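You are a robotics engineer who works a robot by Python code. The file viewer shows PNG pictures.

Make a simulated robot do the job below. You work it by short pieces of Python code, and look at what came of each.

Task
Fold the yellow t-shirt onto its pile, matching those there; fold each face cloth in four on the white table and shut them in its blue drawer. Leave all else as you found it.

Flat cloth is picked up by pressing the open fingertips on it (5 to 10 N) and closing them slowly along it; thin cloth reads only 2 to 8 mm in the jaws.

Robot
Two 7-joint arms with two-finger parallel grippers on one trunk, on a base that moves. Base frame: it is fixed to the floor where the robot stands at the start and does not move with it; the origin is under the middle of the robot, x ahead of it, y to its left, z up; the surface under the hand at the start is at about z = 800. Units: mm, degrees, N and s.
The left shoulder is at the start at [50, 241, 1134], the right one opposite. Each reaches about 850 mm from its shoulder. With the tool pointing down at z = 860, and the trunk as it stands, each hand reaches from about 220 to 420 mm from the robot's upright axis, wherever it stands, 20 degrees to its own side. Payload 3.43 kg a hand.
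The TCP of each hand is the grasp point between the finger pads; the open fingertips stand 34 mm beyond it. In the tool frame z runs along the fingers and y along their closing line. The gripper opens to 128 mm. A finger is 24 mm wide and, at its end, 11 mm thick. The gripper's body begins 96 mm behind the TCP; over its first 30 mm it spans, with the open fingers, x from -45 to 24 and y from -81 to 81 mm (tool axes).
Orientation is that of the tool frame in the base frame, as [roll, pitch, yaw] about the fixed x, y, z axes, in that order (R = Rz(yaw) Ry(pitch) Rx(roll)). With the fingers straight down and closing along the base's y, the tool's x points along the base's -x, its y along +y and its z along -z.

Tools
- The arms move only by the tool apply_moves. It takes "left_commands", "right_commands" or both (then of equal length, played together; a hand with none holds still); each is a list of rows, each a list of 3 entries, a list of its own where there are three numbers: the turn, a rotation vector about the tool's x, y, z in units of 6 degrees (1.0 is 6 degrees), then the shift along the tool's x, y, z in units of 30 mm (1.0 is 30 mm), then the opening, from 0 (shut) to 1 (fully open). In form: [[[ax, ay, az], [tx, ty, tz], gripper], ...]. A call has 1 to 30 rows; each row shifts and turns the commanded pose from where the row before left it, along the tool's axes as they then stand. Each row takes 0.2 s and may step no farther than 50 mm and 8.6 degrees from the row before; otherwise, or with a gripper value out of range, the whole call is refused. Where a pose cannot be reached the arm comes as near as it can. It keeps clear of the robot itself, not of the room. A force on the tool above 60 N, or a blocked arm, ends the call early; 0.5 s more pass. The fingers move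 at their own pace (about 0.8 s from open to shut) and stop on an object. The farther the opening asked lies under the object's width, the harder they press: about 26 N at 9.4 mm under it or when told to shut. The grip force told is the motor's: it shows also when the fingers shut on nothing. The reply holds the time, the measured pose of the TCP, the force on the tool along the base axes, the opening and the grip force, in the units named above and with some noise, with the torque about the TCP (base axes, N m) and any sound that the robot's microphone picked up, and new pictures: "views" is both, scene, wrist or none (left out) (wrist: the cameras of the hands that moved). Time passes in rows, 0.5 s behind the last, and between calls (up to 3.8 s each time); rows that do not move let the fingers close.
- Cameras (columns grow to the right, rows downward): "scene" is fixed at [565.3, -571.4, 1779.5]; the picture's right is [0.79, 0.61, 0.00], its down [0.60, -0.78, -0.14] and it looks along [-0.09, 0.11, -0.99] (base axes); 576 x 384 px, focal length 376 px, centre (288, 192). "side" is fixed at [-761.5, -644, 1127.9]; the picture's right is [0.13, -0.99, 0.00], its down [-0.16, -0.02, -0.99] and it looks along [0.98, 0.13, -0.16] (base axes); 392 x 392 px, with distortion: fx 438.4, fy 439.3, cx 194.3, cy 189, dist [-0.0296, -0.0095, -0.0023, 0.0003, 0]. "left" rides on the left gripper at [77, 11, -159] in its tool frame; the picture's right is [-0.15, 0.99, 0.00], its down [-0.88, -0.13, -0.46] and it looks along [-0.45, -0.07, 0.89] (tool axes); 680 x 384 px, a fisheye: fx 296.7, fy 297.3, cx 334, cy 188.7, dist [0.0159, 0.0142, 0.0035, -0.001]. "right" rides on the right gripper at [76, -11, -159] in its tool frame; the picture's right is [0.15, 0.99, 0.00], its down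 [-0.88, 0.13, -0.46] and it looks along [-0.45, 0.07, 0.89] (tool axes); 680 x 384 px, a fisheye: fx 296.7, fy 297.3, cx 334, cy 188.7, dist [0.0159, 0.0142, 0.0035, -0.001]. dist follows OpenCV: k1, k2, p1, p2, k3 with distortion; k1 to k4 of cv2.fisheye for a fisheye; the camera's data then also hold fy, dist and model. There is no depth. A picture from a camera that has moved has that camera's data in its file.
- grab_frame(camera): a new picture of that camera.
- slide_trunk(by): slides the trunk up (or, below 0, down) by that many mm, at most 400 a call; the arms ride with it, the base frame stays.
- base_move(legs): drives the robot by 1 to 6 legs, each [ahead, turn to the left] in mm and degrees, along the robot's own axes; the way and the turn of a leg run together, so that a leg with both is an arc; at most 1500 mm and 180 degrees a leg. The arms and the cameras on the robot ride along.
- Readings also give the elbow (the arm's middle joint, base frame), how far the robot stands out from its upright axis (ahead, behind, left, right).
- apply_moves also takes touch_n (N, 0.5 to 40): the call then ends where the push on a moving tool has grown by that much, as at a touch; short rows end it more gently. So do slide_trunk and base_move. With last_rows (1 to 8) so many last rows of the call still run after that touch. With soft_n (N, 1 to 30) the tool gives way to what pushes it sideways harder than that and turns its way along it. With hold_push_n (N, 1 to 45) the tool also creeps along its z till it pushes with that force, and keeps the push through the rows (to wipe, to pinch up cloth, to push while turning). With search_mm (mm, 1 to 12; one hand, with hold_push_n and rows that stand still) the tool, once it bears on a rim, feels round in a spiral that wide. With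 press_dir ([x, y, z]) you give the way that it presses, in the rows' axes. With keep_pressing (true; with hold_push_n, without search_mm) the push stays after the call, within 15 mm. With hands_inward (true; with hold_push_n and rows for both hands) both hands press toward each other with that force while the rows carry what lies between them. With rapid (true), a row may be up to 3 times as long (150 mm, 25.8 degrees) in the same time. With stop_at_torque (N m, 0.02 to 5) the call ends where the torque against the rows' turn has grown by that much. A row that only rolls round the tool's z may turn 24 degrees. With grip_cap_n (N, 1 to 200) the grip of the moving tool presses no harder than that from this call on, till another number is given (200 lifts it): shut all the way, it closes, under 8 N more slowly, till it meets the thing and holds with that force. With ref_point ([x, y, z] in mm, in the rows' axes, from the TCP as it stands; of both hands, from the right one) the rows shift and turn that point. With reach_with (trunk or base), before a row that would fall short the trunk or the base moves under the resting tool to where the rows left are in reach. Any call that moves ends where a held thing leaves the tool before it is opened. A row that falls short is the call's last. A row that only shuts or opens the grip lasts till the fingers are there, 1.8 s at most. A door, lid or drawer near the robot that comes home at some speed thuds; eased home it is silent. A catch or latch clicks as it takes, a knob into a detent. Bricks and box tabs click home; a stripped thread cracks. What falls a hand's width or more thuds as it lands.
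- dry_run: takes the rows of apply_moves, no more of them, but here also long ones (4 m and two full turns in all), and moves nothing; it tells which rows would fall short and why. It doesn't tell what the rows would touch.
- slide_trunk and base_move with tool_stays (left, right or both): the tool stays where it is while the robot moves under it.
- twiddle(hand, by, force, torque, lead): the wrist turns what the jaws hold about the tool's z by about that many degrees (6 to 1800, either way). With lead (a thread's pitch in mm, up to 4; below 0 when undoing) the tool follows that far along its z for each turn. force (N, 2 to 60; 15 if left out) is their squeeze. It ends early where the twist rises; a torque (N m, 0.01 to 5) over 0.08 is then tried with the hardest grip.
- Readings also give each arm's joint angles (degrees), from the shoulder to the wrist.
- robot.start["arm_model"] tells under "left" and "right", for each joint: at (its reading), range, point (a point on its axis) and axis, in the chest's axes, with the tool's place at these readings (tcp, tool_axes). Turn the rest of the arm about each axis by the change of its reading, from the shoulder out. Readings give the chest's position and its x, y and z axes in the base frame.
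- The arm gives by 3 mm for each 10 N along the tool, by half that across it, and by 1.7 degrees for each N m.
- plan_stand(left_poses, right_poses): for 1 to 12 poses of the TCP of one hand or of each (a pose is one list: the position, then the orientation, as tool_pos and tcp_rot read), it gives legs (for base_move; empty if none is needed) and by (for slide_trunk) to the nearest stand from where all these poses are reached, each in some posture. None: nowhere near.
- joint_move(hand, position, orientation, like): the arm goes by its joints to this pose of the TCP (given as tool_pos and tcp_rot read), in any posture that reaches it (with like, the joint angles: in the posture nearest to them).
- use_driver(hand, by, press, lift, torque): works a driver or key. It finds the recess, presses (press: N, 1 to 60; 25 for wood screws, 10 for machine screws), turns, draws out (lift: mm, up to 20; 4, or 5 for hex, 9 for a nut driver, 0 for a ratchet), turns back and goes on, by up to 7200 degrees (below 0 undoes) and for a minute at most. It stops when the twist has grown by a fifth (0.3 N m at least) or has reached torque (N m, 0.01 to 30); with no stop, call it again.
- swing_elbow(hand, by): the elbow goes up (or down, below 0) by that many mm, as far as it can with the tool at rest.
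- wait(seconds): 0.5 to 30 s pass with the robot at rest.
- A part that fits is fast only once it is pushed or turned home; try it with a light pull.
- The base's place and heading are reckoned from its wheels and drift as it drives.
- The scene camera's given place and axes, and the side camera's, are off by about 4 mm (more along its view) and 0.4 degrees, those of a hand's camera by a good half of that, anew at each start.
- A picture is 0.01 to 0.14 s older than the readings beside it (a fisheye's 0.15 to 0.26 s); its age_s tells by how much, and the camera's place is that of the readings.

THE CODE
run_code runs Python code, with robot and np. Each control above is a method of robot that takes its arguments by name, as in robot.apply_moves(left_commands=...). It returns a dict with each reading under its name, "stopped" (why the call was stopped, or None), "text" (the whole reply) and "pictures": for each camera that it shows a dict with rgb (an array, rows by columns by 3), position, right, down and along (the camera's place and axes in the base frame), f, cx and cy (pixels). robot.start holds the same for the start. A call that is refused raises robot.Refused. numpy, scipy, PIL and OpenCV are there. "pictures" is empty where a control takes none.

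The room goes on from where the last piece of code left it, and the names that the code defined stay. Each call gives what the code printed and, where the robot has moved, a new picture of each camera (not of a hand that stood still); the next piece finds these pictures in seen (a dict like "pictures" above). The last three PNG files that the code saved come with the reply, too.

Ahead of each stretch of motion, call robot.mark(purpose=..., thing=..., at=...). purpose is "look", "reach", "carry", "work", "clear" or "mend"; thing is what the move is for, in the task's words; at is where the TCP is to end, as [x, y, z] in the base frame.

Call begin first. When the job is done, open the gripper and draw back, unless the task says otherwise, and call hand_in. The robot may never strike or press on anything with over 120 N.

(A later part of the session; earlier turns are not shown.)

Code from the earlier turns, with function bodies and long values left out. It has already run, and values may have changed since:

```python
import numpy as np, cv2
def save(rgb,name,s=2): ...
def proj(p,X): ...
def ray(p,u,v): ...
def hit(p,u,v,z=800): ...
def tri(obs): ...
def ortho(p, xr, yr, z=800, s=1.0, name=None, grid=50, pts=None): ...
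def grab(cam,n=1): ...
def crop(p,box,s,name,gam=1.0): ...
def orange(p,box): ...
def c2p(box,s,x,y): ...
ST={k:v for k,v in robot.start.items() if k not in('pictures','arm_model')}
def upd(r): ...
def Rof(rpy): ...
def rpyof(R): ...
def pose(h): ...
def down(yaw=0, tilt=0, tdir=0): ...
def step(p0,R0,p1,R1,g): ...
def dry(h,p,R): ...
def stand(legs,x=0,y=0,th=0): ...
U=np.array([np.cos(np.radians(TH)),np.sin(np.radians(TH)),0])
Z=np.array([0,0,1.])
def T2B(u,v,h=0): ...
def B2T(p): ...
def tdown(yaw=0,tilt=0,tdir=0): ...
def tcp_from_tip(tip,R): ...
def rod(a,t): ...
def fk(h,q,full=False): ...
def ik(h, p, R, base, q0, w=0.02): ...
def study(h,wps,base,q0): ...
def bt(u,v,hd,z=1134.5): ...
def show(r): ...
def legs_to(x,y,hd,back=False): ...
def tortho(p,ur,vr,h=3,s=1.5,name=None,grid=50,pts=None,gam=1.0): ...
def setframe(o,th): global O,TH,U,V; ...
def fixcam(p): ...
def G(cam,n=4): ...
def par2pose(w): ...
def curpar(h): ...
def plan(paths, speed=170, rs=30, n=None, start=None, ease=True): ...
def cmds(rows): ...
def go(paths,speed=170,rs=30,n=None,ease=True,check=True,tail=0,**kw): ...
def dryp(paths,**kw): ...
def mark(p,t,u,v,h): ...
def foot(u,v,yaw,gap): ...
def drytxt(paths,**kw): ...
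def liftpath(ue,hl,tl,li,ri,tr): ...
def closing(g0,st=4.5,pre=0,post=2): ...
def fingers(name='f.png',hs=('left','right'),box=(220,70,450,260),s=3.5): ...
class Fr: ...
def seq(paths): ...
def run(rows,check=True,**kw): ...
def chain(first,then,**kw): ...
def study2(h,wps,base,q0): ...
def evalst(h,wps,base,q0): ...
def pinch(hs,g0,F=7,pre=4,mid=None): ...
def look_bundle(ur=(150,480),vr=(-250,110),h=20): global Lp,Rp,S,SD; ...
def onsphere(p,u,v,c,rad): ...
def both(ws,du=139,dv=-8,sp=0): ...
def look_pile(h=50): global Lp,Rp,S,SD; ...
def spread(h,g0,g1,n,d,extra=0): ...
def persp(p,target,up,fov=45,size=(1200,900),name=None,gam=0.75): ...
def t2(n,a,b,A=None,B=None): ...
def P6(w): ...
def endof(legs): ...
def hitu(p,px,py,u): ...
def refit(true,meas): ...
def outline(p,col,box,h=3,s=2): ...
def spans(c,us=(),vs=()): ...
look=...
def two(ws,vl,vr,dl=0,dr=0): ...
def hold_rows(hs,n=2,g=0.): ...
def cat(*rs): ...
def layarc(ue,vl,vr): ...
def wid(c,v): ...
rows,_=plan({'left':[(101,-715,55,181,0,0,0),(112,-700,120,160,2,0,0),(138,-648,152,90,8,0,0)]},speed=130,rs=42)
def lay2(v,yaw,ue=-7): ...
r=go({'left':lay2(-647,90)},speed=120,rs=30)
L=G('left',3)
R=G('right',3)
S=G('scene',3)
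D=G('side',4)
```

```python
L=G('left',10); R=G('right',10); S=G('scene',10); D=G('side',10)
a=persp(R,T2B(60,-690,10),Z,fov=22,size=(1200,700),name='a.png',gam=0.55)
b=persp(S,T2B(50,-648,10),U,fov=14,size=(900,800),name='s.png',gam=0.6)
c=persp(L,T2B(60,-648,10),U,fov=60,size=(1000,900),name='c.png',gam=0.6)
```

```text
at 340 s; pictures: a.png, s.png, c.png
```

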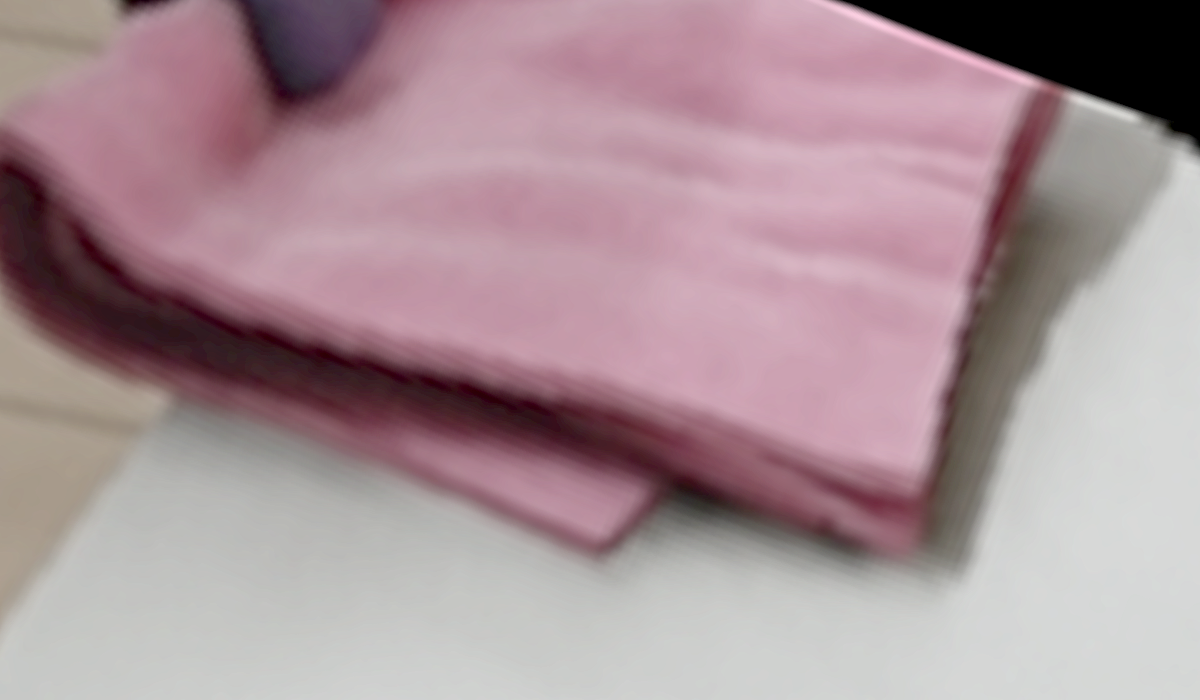

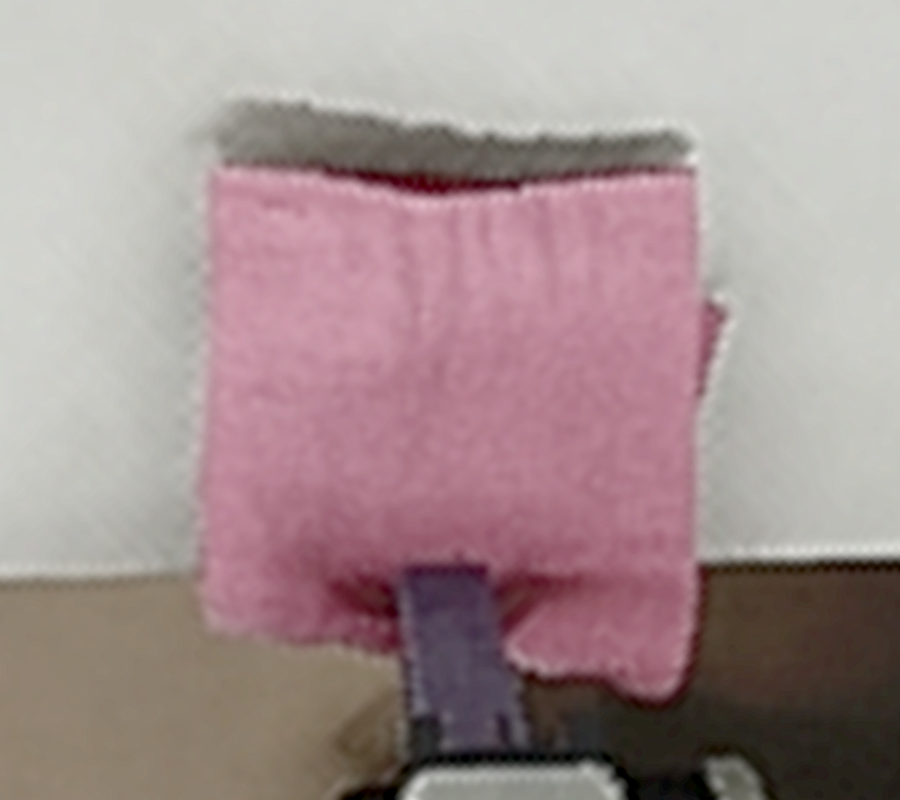

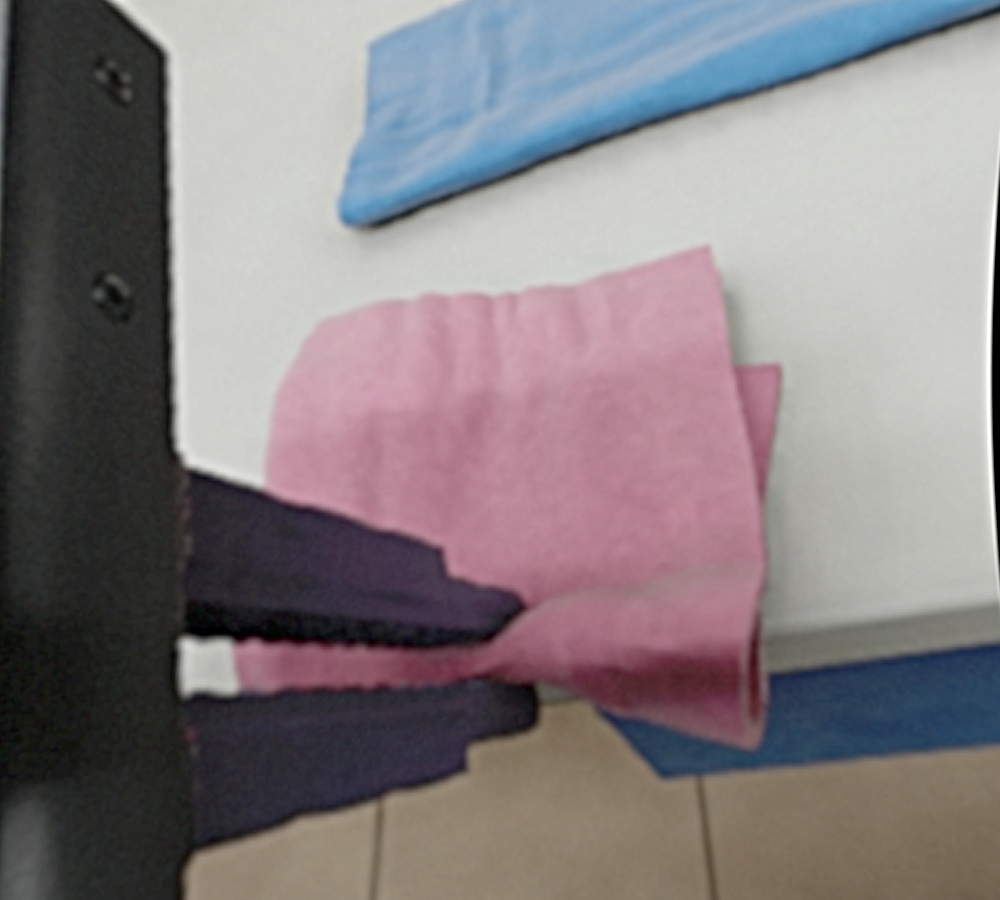

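```python
mark('mend','pink face cloth',170,-647,150)
r=go({'left':[(8,-647,75,90,22,0,0),(70,-647,142,90,30,0,0),(168,-647,150,90,42,0,0)]},speed=140,rs=30)
L=G('left',3); R=G('right',3); S=G('scene',3); D=G('side',4)
crop(D,(195,130,315,270),7,'d.png',0.7); crop(S,(130,150,290,310),6,'s.png',0.8)
a=persp(R,T2B(180,-648,60),Z,fov=45,size=(1000,750),name='a.png',gam=0.6)
```

```text
rows 11
left tip(u,v,h) [ 168.  -647.6  148.7] rot [-138.2, 0.1, -94.0] F [-3.9, -0.5, -0.7] w 8.4 g 17.8 q [ 104.   58. -103.  124. -124.   69.  -17.]
right tip(u,v,h) [   95.5 -1045.9    69.7] rot [179.9, 0.0, -4.2] F [-0.7, -0.3, -0.5] w 55.8 g 0.0 q [ 87.  39. -86. 100. -92.  93.  63.]
t 342.5 stopped None base [-139.8, -881.3, -2.4] chest [-136.2, -880.2, 1135.8]
  | left joints allow a turn about the tool's z of: [170.0, -200.0] | stops so far: 1
at 344 s; pictures: scene, left, side, d.png, s.png, a.png
```

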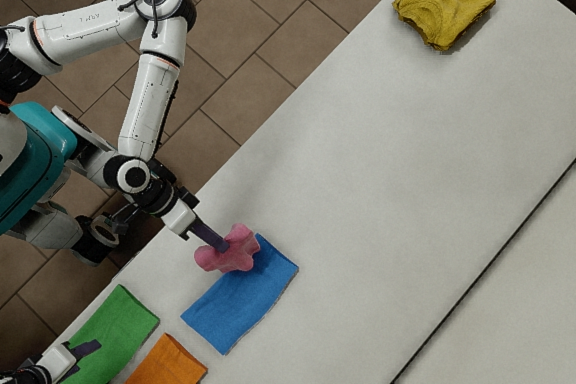

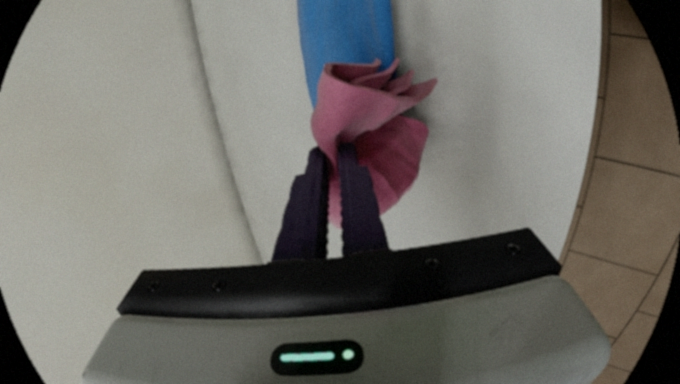

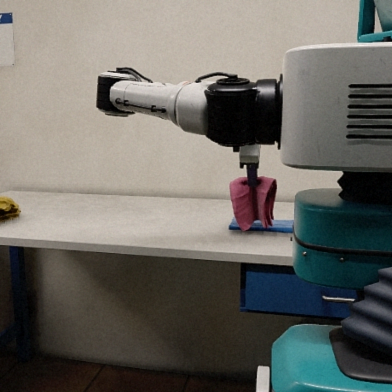

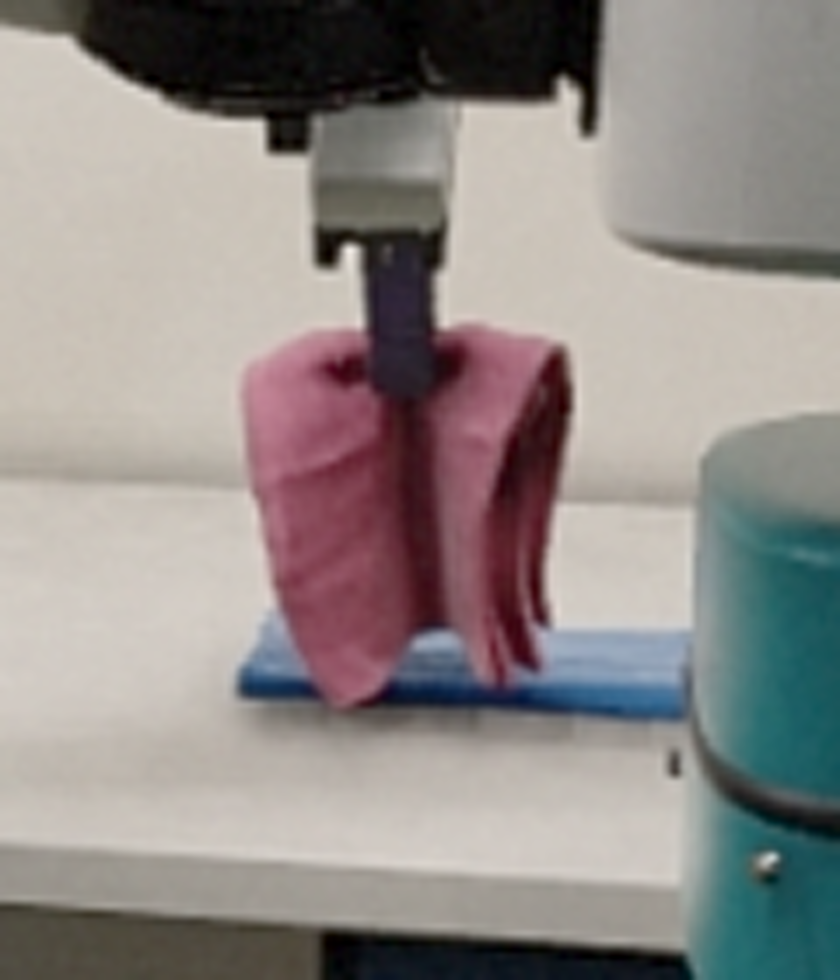

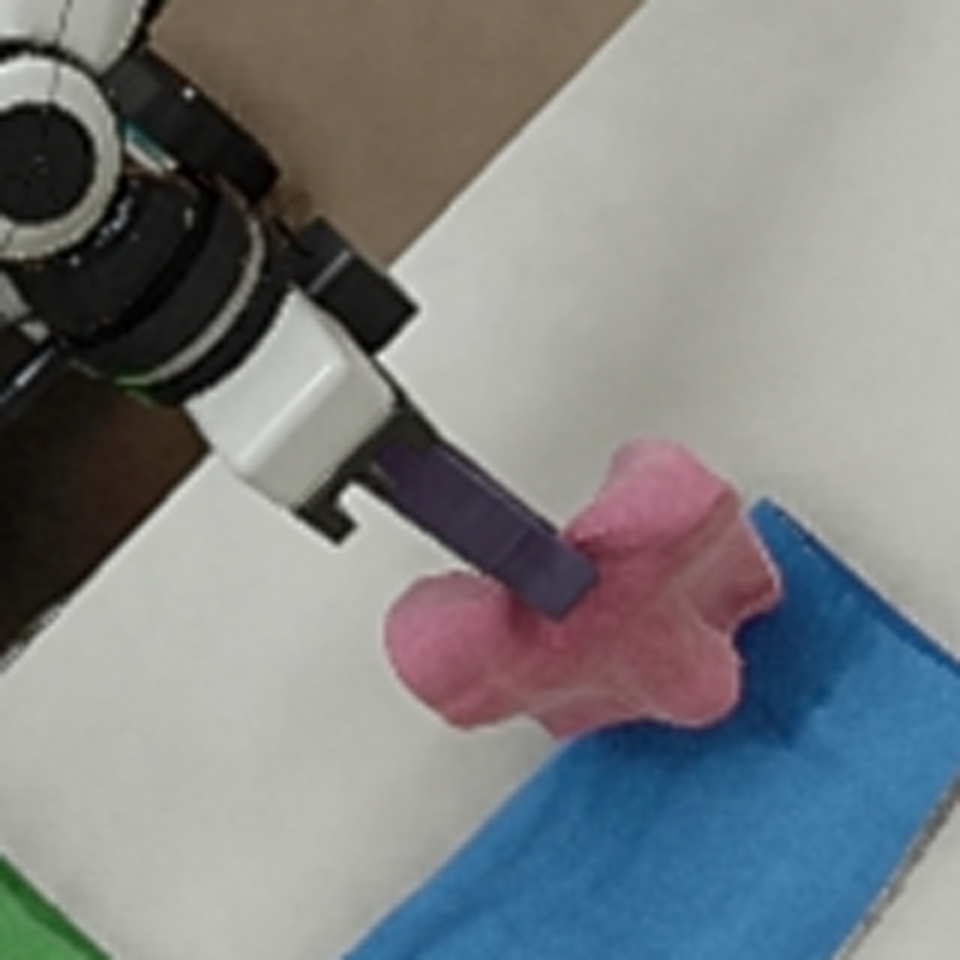

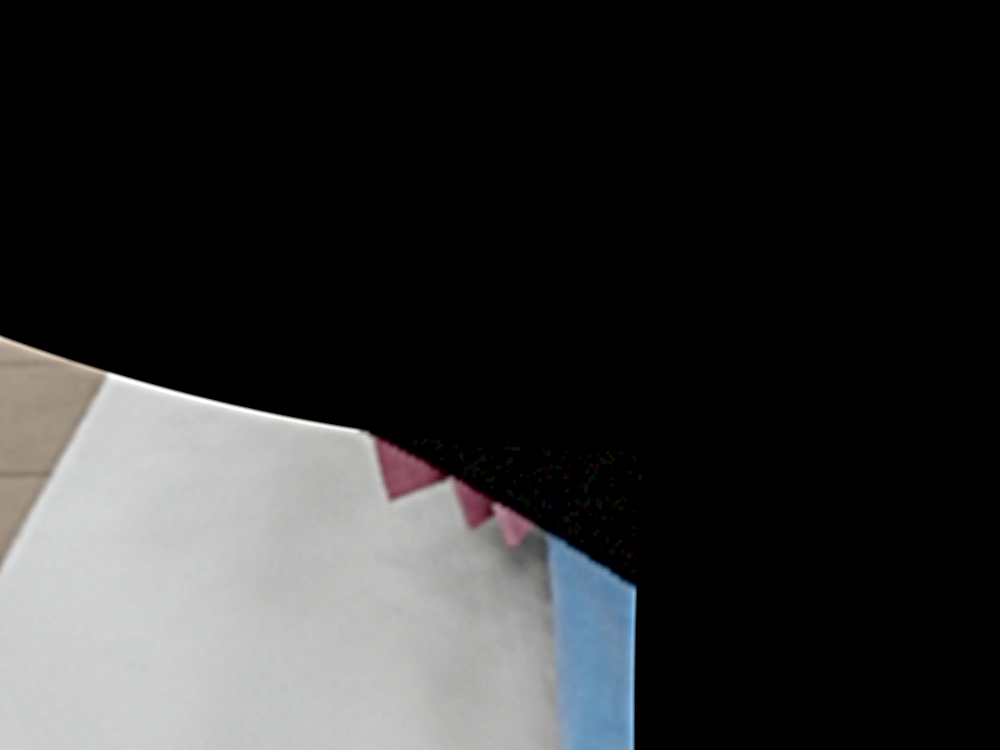

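```python
r=go({'left':[(172,-647,152,90,-12,0,0)]},speed=140,rs=36)
L=G('left',3); R=G('right',3); S=G('scene',3); D=G('side',4)
crop(D,(195,130,315,270),7,'d.png',0.7); crop(S,(130,150,290,310),6,'s.png',0.8)
a=persp(R,T2B(170,-648,60),Z,fov=45,size=(1000,750),name='a.png',gam=0.6)
```

```text
rows 10
left tip(u,v,h) [ 171.5 -646.6  152. ] rot [168.3, 0.1, -94.2] F [-0.8, 0.9, -1.2] w 8.1 g 17.2 q [102.  24. -99.  53. -74. 104. -63.]
right tip(u,v,h) [   95.5 -1045.8    70. ] rot [179.9, -0.1, -4.2] F [-0.8, -0.3, -0.4] w 55.8 g 0.1 q [ 87.  39. -86. 100. -92.  93.  63.]
t 346.3 stopped None base [-139.8, -881.3, -2.4] chest [-136.3, -880.2, 1135.8]
  | left joints allow a turn about the tool's z of: [110.0, -240.0] | stops so far: 1
at 347 s; pictures: scene, left, side, d.png, s.png, a.png
```

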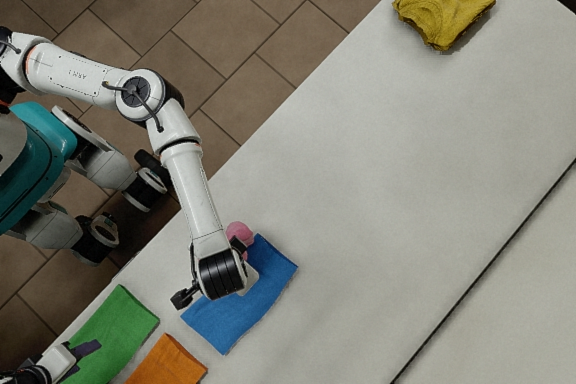

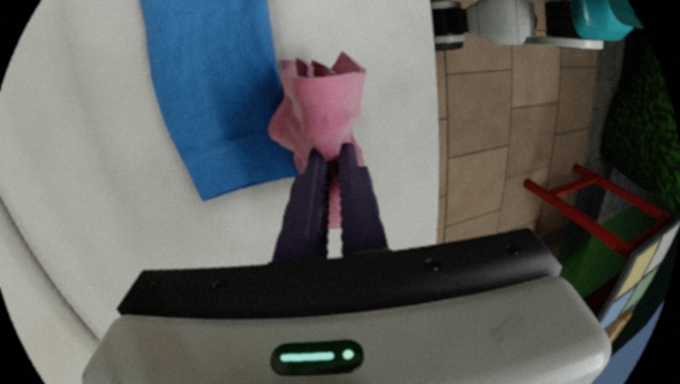

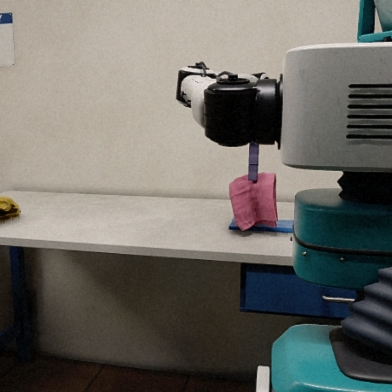

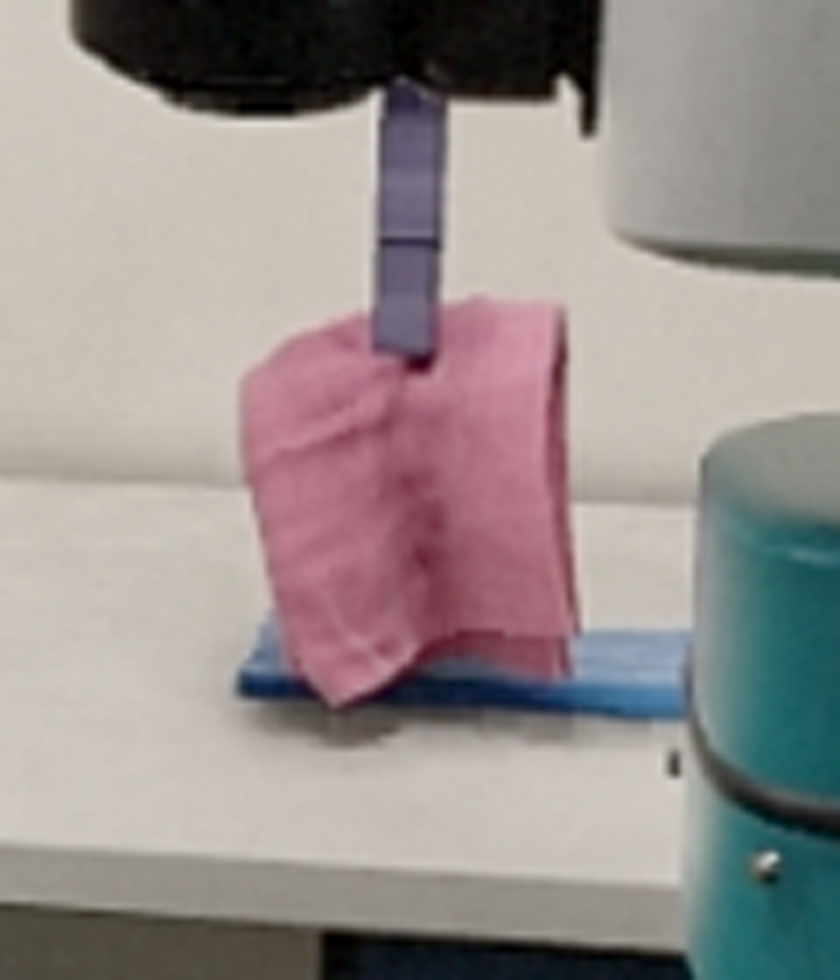

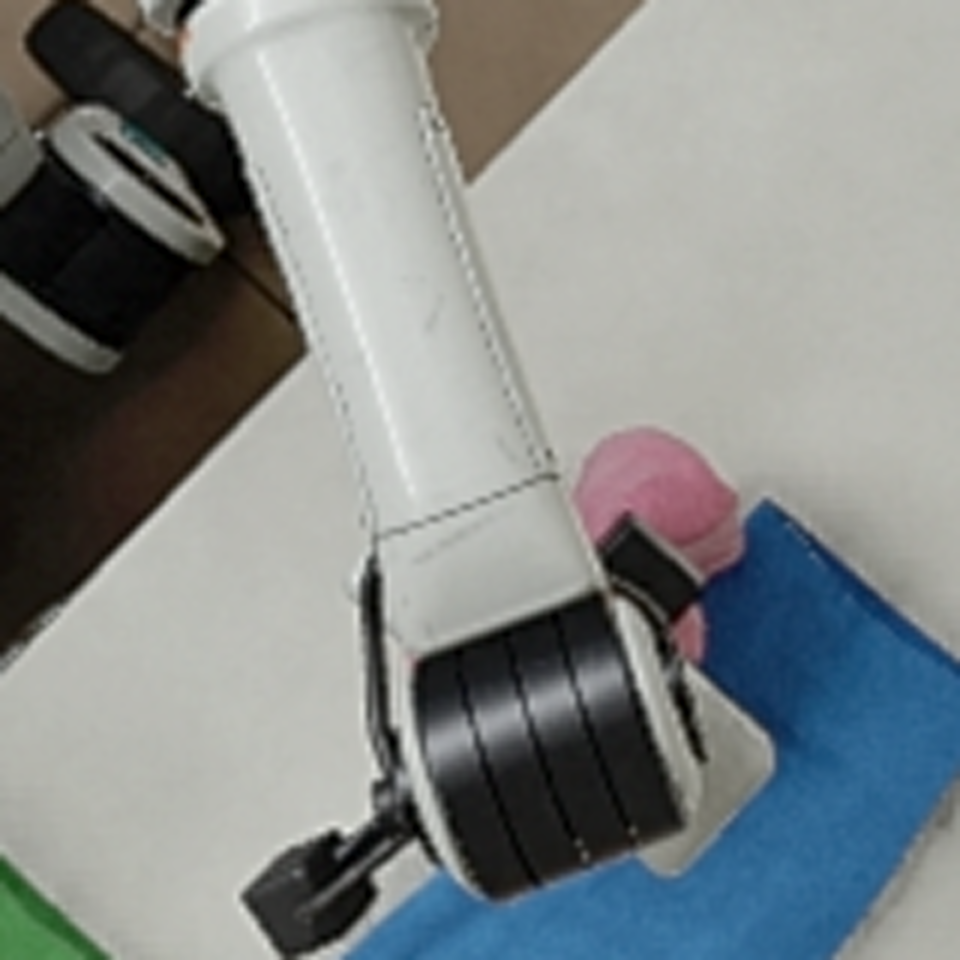

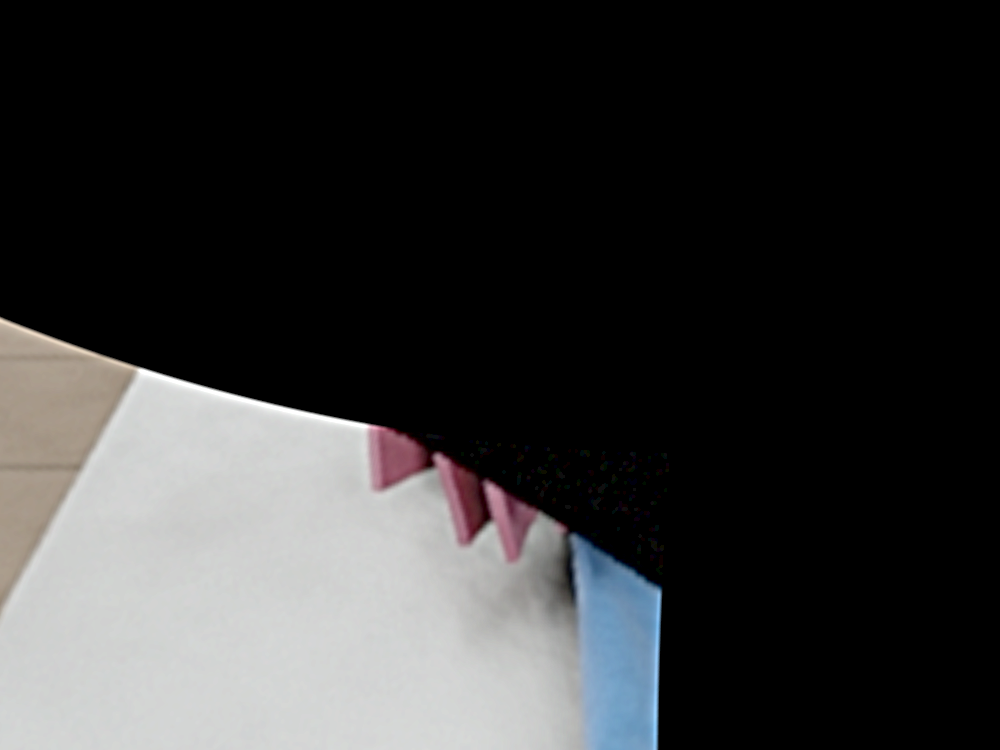

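```python
mark('mend','pink face cloth',36,-490,22)
v=-490
w=[(205,-520,152,90,-7,0,0),(206,v,130,90,-3,0,0),(170,v,112,90,10,0,0),(125,v,97,90,25,0,0),(80,v,70,90,40,0,0),(50,v,42,90,50,0,0),(36,v,22,90,55,0,0)]
print(drytxt({'left':w+[(20,v,40,90,55,0,34),(0,v,70,90,45,0,40)]},speed=120,rs=30))
r=go({'left':w},speed=120,rs=30)
L=G('left',6); R=G('right',3); S=G('scene',6); D=G('side',6)
crop(D,(160,190,270,280),8,'d.png',0.7)
look(box=((-60,220),(-640,-340)),h=12,s=1.8,cams=(S,L))
c=persp(L,T2B(90,-500,10),Z,fov=60,size=(1000,700),name='c.png',gam=0.6)
```

```text
every row is in reach
NOT RUN: left hand would fall short: row 19 (row 19: joint 3, 5 at its end (1 is at the shoulder); short by 5.0 mm and 1.0 degrees; another posture of the arm reaches the last pose; with reach_with the robot looks for a place from which the rows are in reach)
at 347 s; pictures: scene, side, d.png, o.png, c.png
```

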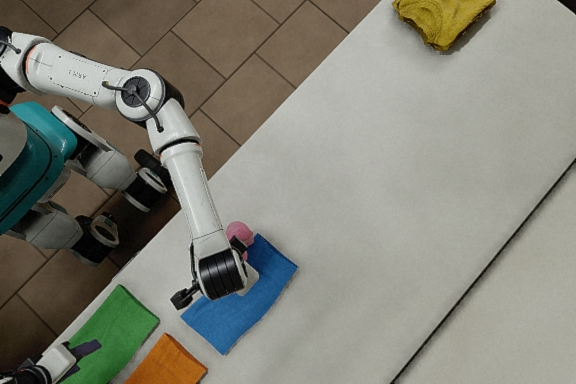

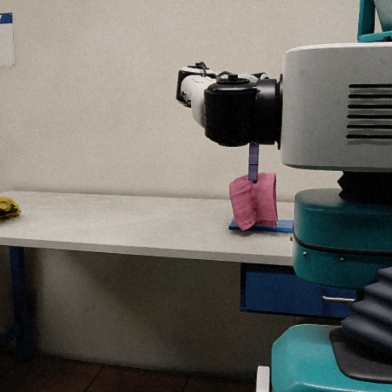

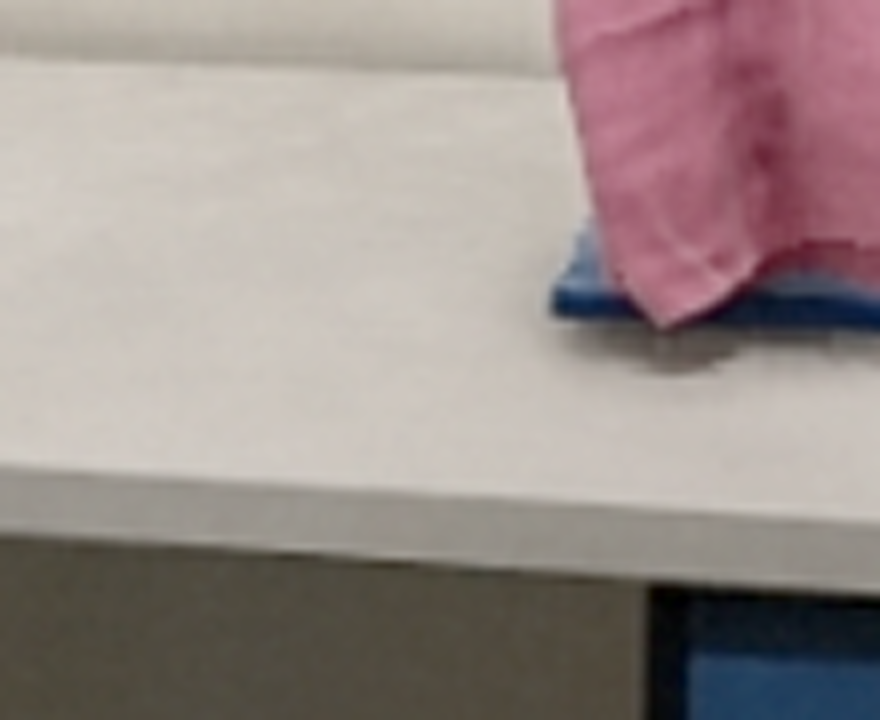

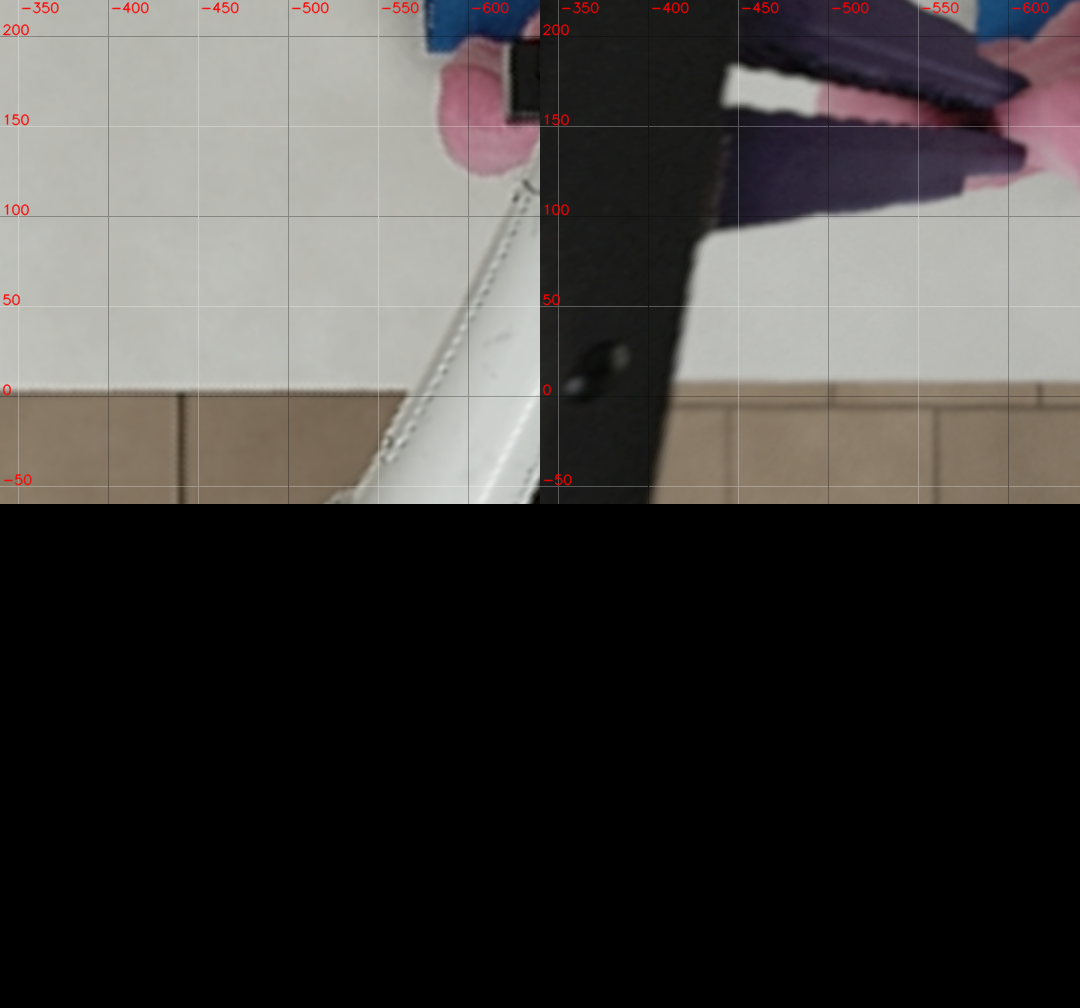

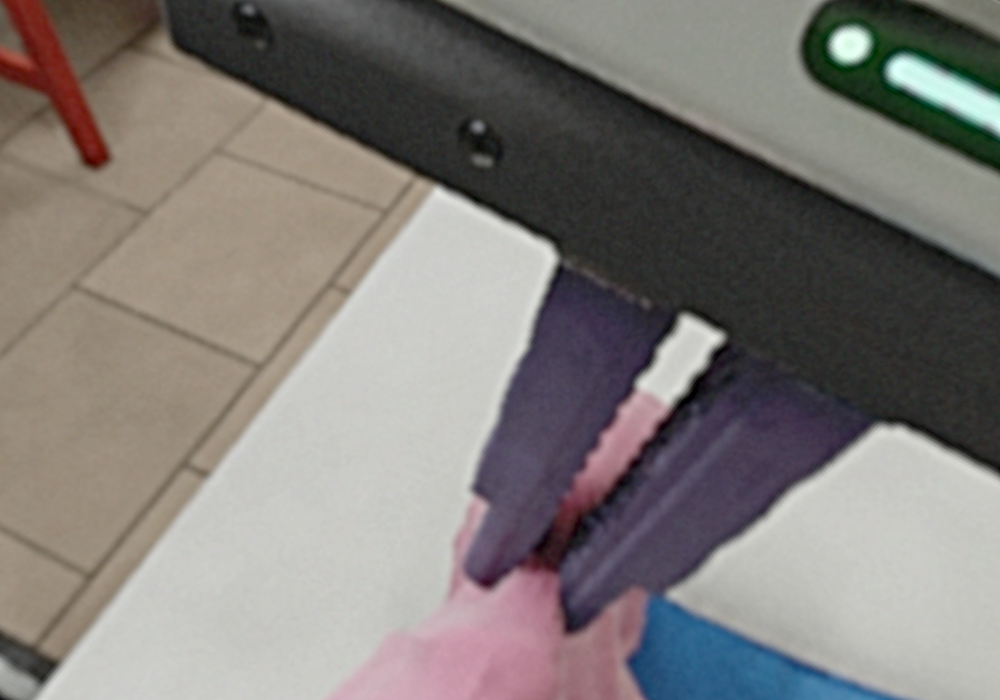

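```python
v=-492
w=[(210,-522,152,90,-6,0,0),(212,v,130,90,-2,0,0),(178,v,112,90,10,0,0),(133,v,97,90,25,0,0),(88,v,70,90,39,0,0),(59,v,42,90,47,0,0),(45,v,22,90,50,0,0)]
r=go({'left':w},speed=120,rs=30)
if r is not None:
    L=G('left',6); R=G('right',3); S=G('scene',6); D=G('side',6)
    crop(D,(160,190,270,280),8,'d.png',0.7)
    look(box=((-60,220),(-640,-340)),h=12,s=1.8,cams=(S,L))
    c=persp(L,T2B(90,-500,10),Z,fov=60,size=(1000,700),name='c.png',gam=0.6)
```

```text
rows 19
left tip(u,v,h) [  44.7 -492.2   22.6] rot [-130.3, 0.0, -93.8] F [-3.6, 1.6, -1.6] w 7.2 g 15.5 q [ 105.  106. -137.  135. -163.   37.  -26.]
right tip(u,v,h) [   95.6 -1045.9    69.6] rot [-180.0, 0.0, -4.3] F [-0.2, -0.7, 0.3] w 55.8 g 0.0 q [ 87.  39. -85. 100. -92.  93.  63.]
t 350.9 stopped None base [-139.8, -881.3, -2.4] chest [-136.1, -880.3, 1134.5]
  | left joints allow a turn about the tool's z of: [140.0, -210.0] | stops so far: 1
at 351 s; pictures: scene, left, side, d.png, o.png, c.png
```

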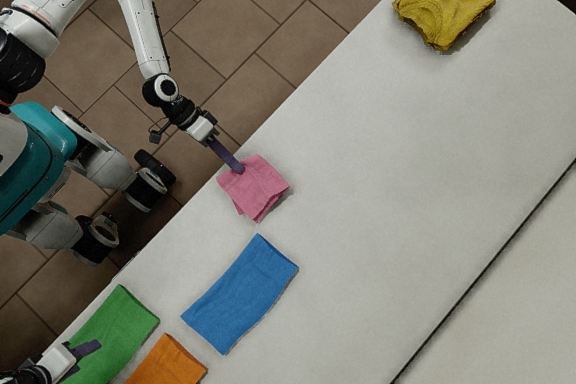

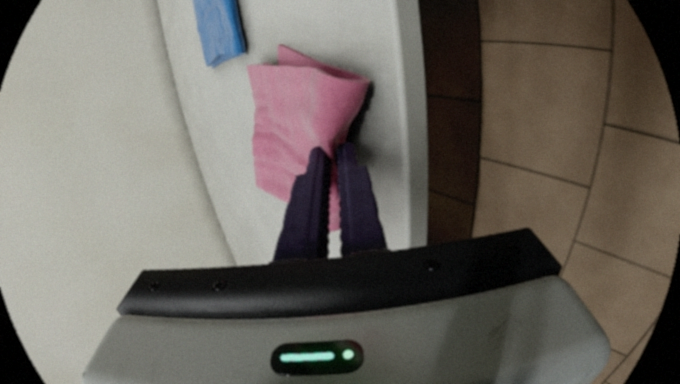

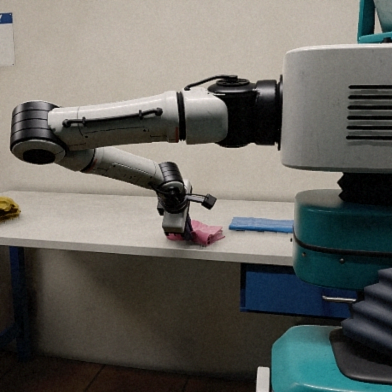

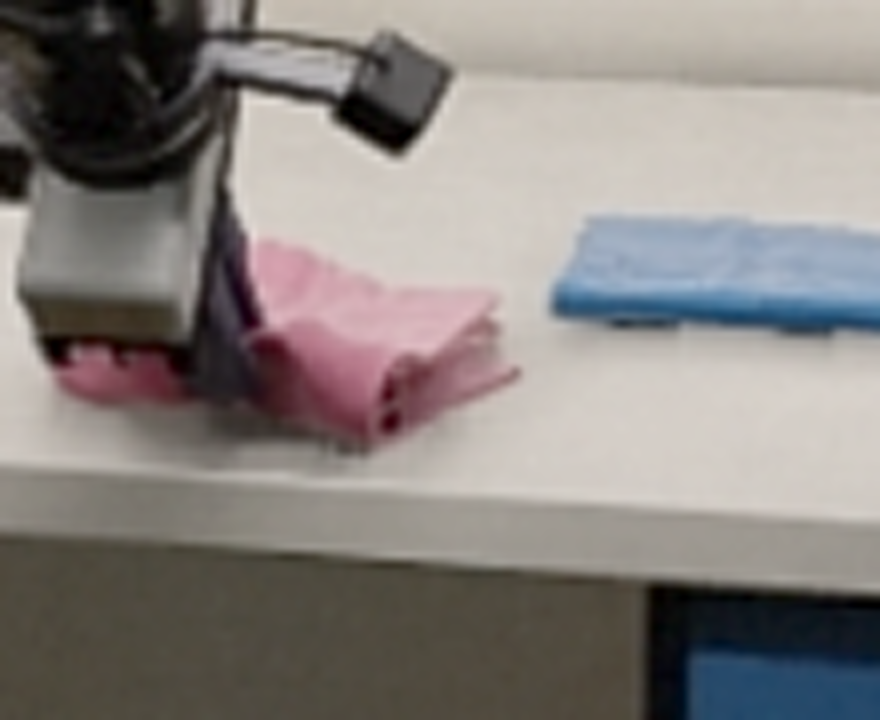

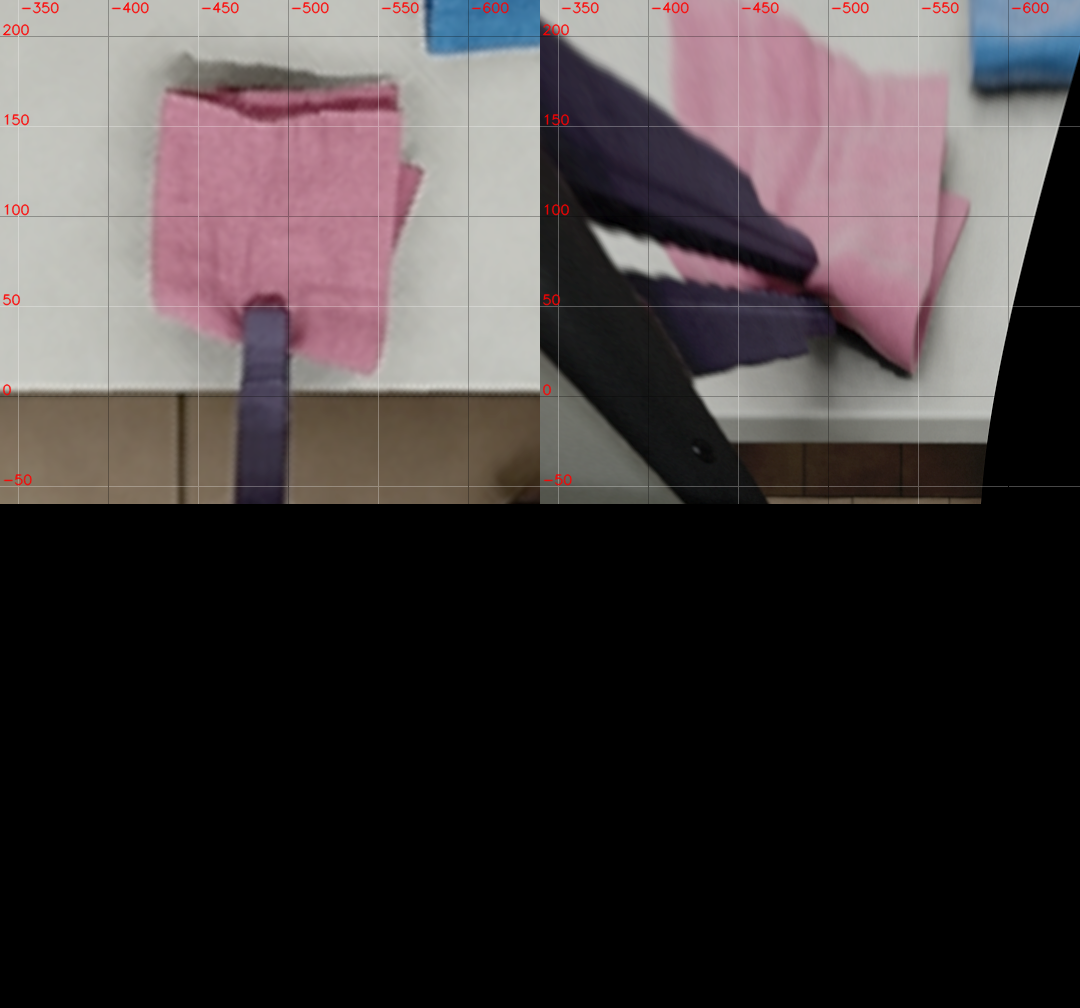

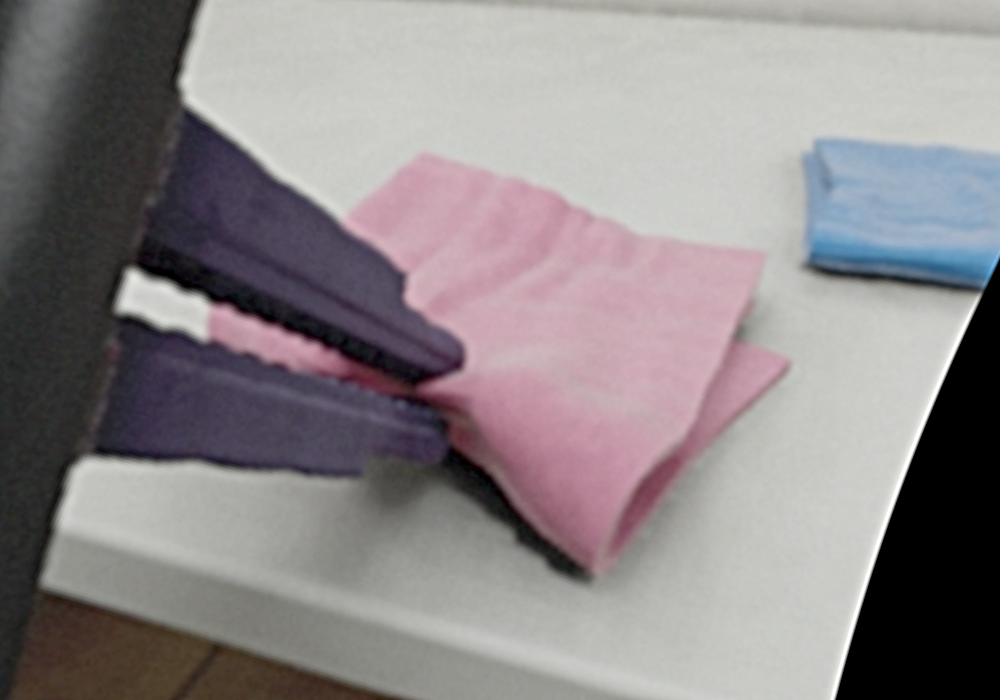

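```python
qL=ST['left_joint angles']; qR=ST['right_joint angles']; u0,v0,h0=endof([]); print(u0,v0,h0)
for legs in ([[0,28]],[[30,28]],[[50,26]],[[40,32]]):
    e=endof(legs); b=bt(*e)
    print(legs,e,'L',evalst('left',[(45,-492,22,90,50,0,0),(10,-500,22,90,50,0,0),(-10,-500,45,90,50,0,0)],b,qL),'R',evalst('right',[(118,-575,60,-180,0,0,0),(118,-575,4,-180,0,0,0),(118,-575,4,-150,0,0,0)],b,qR))
q0L=[100,30,-105,90,-80,80,-100]; q0R=[88,20,-90,80,-90,90,-100]; q1L=[100,30,-105,90,-80,80,60]; q1R=[88,20,-90,80,-90,90,60]
for st in [(-260,-885,0),(-280,-885,0),(-260,-870,-3)]:
    b=bt(*st); print(st)
    for nm,un,uf,v in [('green',42,150,-1047),('orange',215,320,-1048)]:
        print('  ',nm,'Lnear',evalst('left',[(un,v,8,0,7,0,0),(un,v,150,0,7,0,0),(42,-915,15,0,7,-16,0)],b,q0L),'Rfar',evalst('right',[(uf,v,8,-180,-7,0,0),(uf,v,150,-180,-7,0,0),(150,-915,15,-180,-7,-16,0)],b,q1R))
    for nm,un,uf,v in [('blue',215,320,-717)]:
        print('  ',nm,'Rnear',evalst('right',[(un,v,8,0,7,0,0),(un,v,150,0,7,0,0),(42,-717,150,0,7,0,0),(42,-850,15,0,7,16,0)],b,q0R),'Lfar',evalst('left',[(uf,v,8,180,-7,0,0),(uf,v,150,180,-7,0,0),(150,-717,150,180,-7,0,0),(150,-850,15,180,-7,16,0)],b,q1L))
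        print('  ',nm,'Lnear',evalst('left',[(un,v,8,0,7,0,0),(un,v,150,0,7,0,0),(42,-717,150,0,7,0,0),(42,-850,15,0,7,16,0)],b,q0L),'Rfar',evalst('right',[(uf,v,8,-180,-7,0,0),(uf,v,150,-180,-7,0,0),(150,-717,150,-180,-7,0,0),(150,-850,15,-180,-7,16,0)],b,q1R))
```

```text
-377.4 -894.1 1.7
[[0, 28]] [-377.4 -894.1   29.7] L   0/10   0/ 9   0/13 R   0/ 9   0/ 7   0/ 7
[[30, 28]] [-348.8 -886.1   29.7] L   0/ 7   0/ 5   0/10 R   0/15   0/15   0/15
[[50, 26]] [-329.5 -881.5   27.7] L   0/ 3   0/ 2   0/ 7 R   0/14   0/13   0/13
[[40, 32]] [-339.8 -882.1   33.7] L   0/ 8   0/ 7   0/12 R   0/23   0/24   0/24
(-260, -885, 0)
   green Lnear   0/ 5   0/ 6   0/16 Rfar   0/27   0/17   0/20
   orange Lnear   0/ 2   0/ 2   0/16 Rfar   0/24   0/14   0/20
   blue Rnear   0/ 2   0/ 1   0/ 5   0/16 Lfar   0/30   0/17   0/24   0/25
   blue Lnear   0/37   0/30   0/ 4   0/23 Rfar  74/ 0  76/ 0   0/ 1   0/42
(-280, -885, 0)
   green Lnear   0/ 5   0/ 7   0/19 Rfar   0/27   0/16   0/20
   orange Lnear   0/ 0   0/ 0   0/19 Rfar   0/24   0/13   0/20
   blue Rnear   2/ 0   4/ 0   0/ 6   0/19 Lfar   0/28   0/16   0/24   0/24
   blue Lnear   0/37   0/30   0/ 8   0/25 Rfar  86/ 0  88/ 0   4/ 0   0/41
(-260, -870, -3)
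   green Lnear   0/ 5   0/ 6   0/15 Rfar   0/27   0/17   0/20
   orange Lnear   0/ 3   0/ 4   0/15 Rfar   0/24   0/13   0/20
   blue Rnear   0/ 0   0/ 0   0/ 5   0/17 Lfar   0/31   0/18   0/24   0/26
   blue Lnear   0/36   0/29   0/ 2   0/23 Rfar  79/ 0  80/ 0   0/ 0   0/40
at 351 s; pictures: none, as the robot has not moved
```

```python
mark('mend','pink face cloth',118,-575,50)
r=upd(robot.base_move(legs=[[28,30]],tool_stays='left')); show(r); print(endof([]),np.round(curpar('right')))
assert not r['stopped']
r=go({'right':[(116,-590,55,-180,0,0,4)]},speed=190)
L=G('left',4); R=G('right',6); S=G('scene',4); print(endof([]))
look(box=((-40,220),(-680,-380)),h=4,s=2.2,cams=(S,R))
c=persp(R,T2B(120,-550,10),Z,fov=55,size=(1100,800),name='c.png',gam=0.6)
```

```text
left tip(u,v,h) [  44.2 -491.4   22.5] rot [-130.2, -0.1, -93.6] F [-3.3, 0.7, -1.0] w 7.2 g 15.4 q [ 115.   97. -147.  134. -165.   37.  -21.]
right tip(u,v,h) [  111.  -1007.4    70.1] rot [179.9, 0.0, 0.5] F [-1.2, 0.3, -1.3] w 55.8 g 0.1 q [ 87.  39. -85. 100. -92.  93.  63.]
t 352.5 stopped None base [-132.2, -884.7, 2.1] chest [-131.5, -880.4, 1136.0]
  | stops so far: 1 | cut short: leg 1
[-369.6 -896.9    6.2] [  111. -1007.    70.  -175.     0.    -0.]
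NOT RUN: right hand would fall short: row 9, 10, 11, 12, 13 (row 9: the arm would meet the robot's body; short by 8.0 mm and 0.0 degrees; no clear posture reaches the last pose from here; with reach_with the robot looks for a place from which the rows are in reach)
[-369.6 -896.9    6.2]
at 353 s; pictures: scene, right, side, o.png, c.png
```

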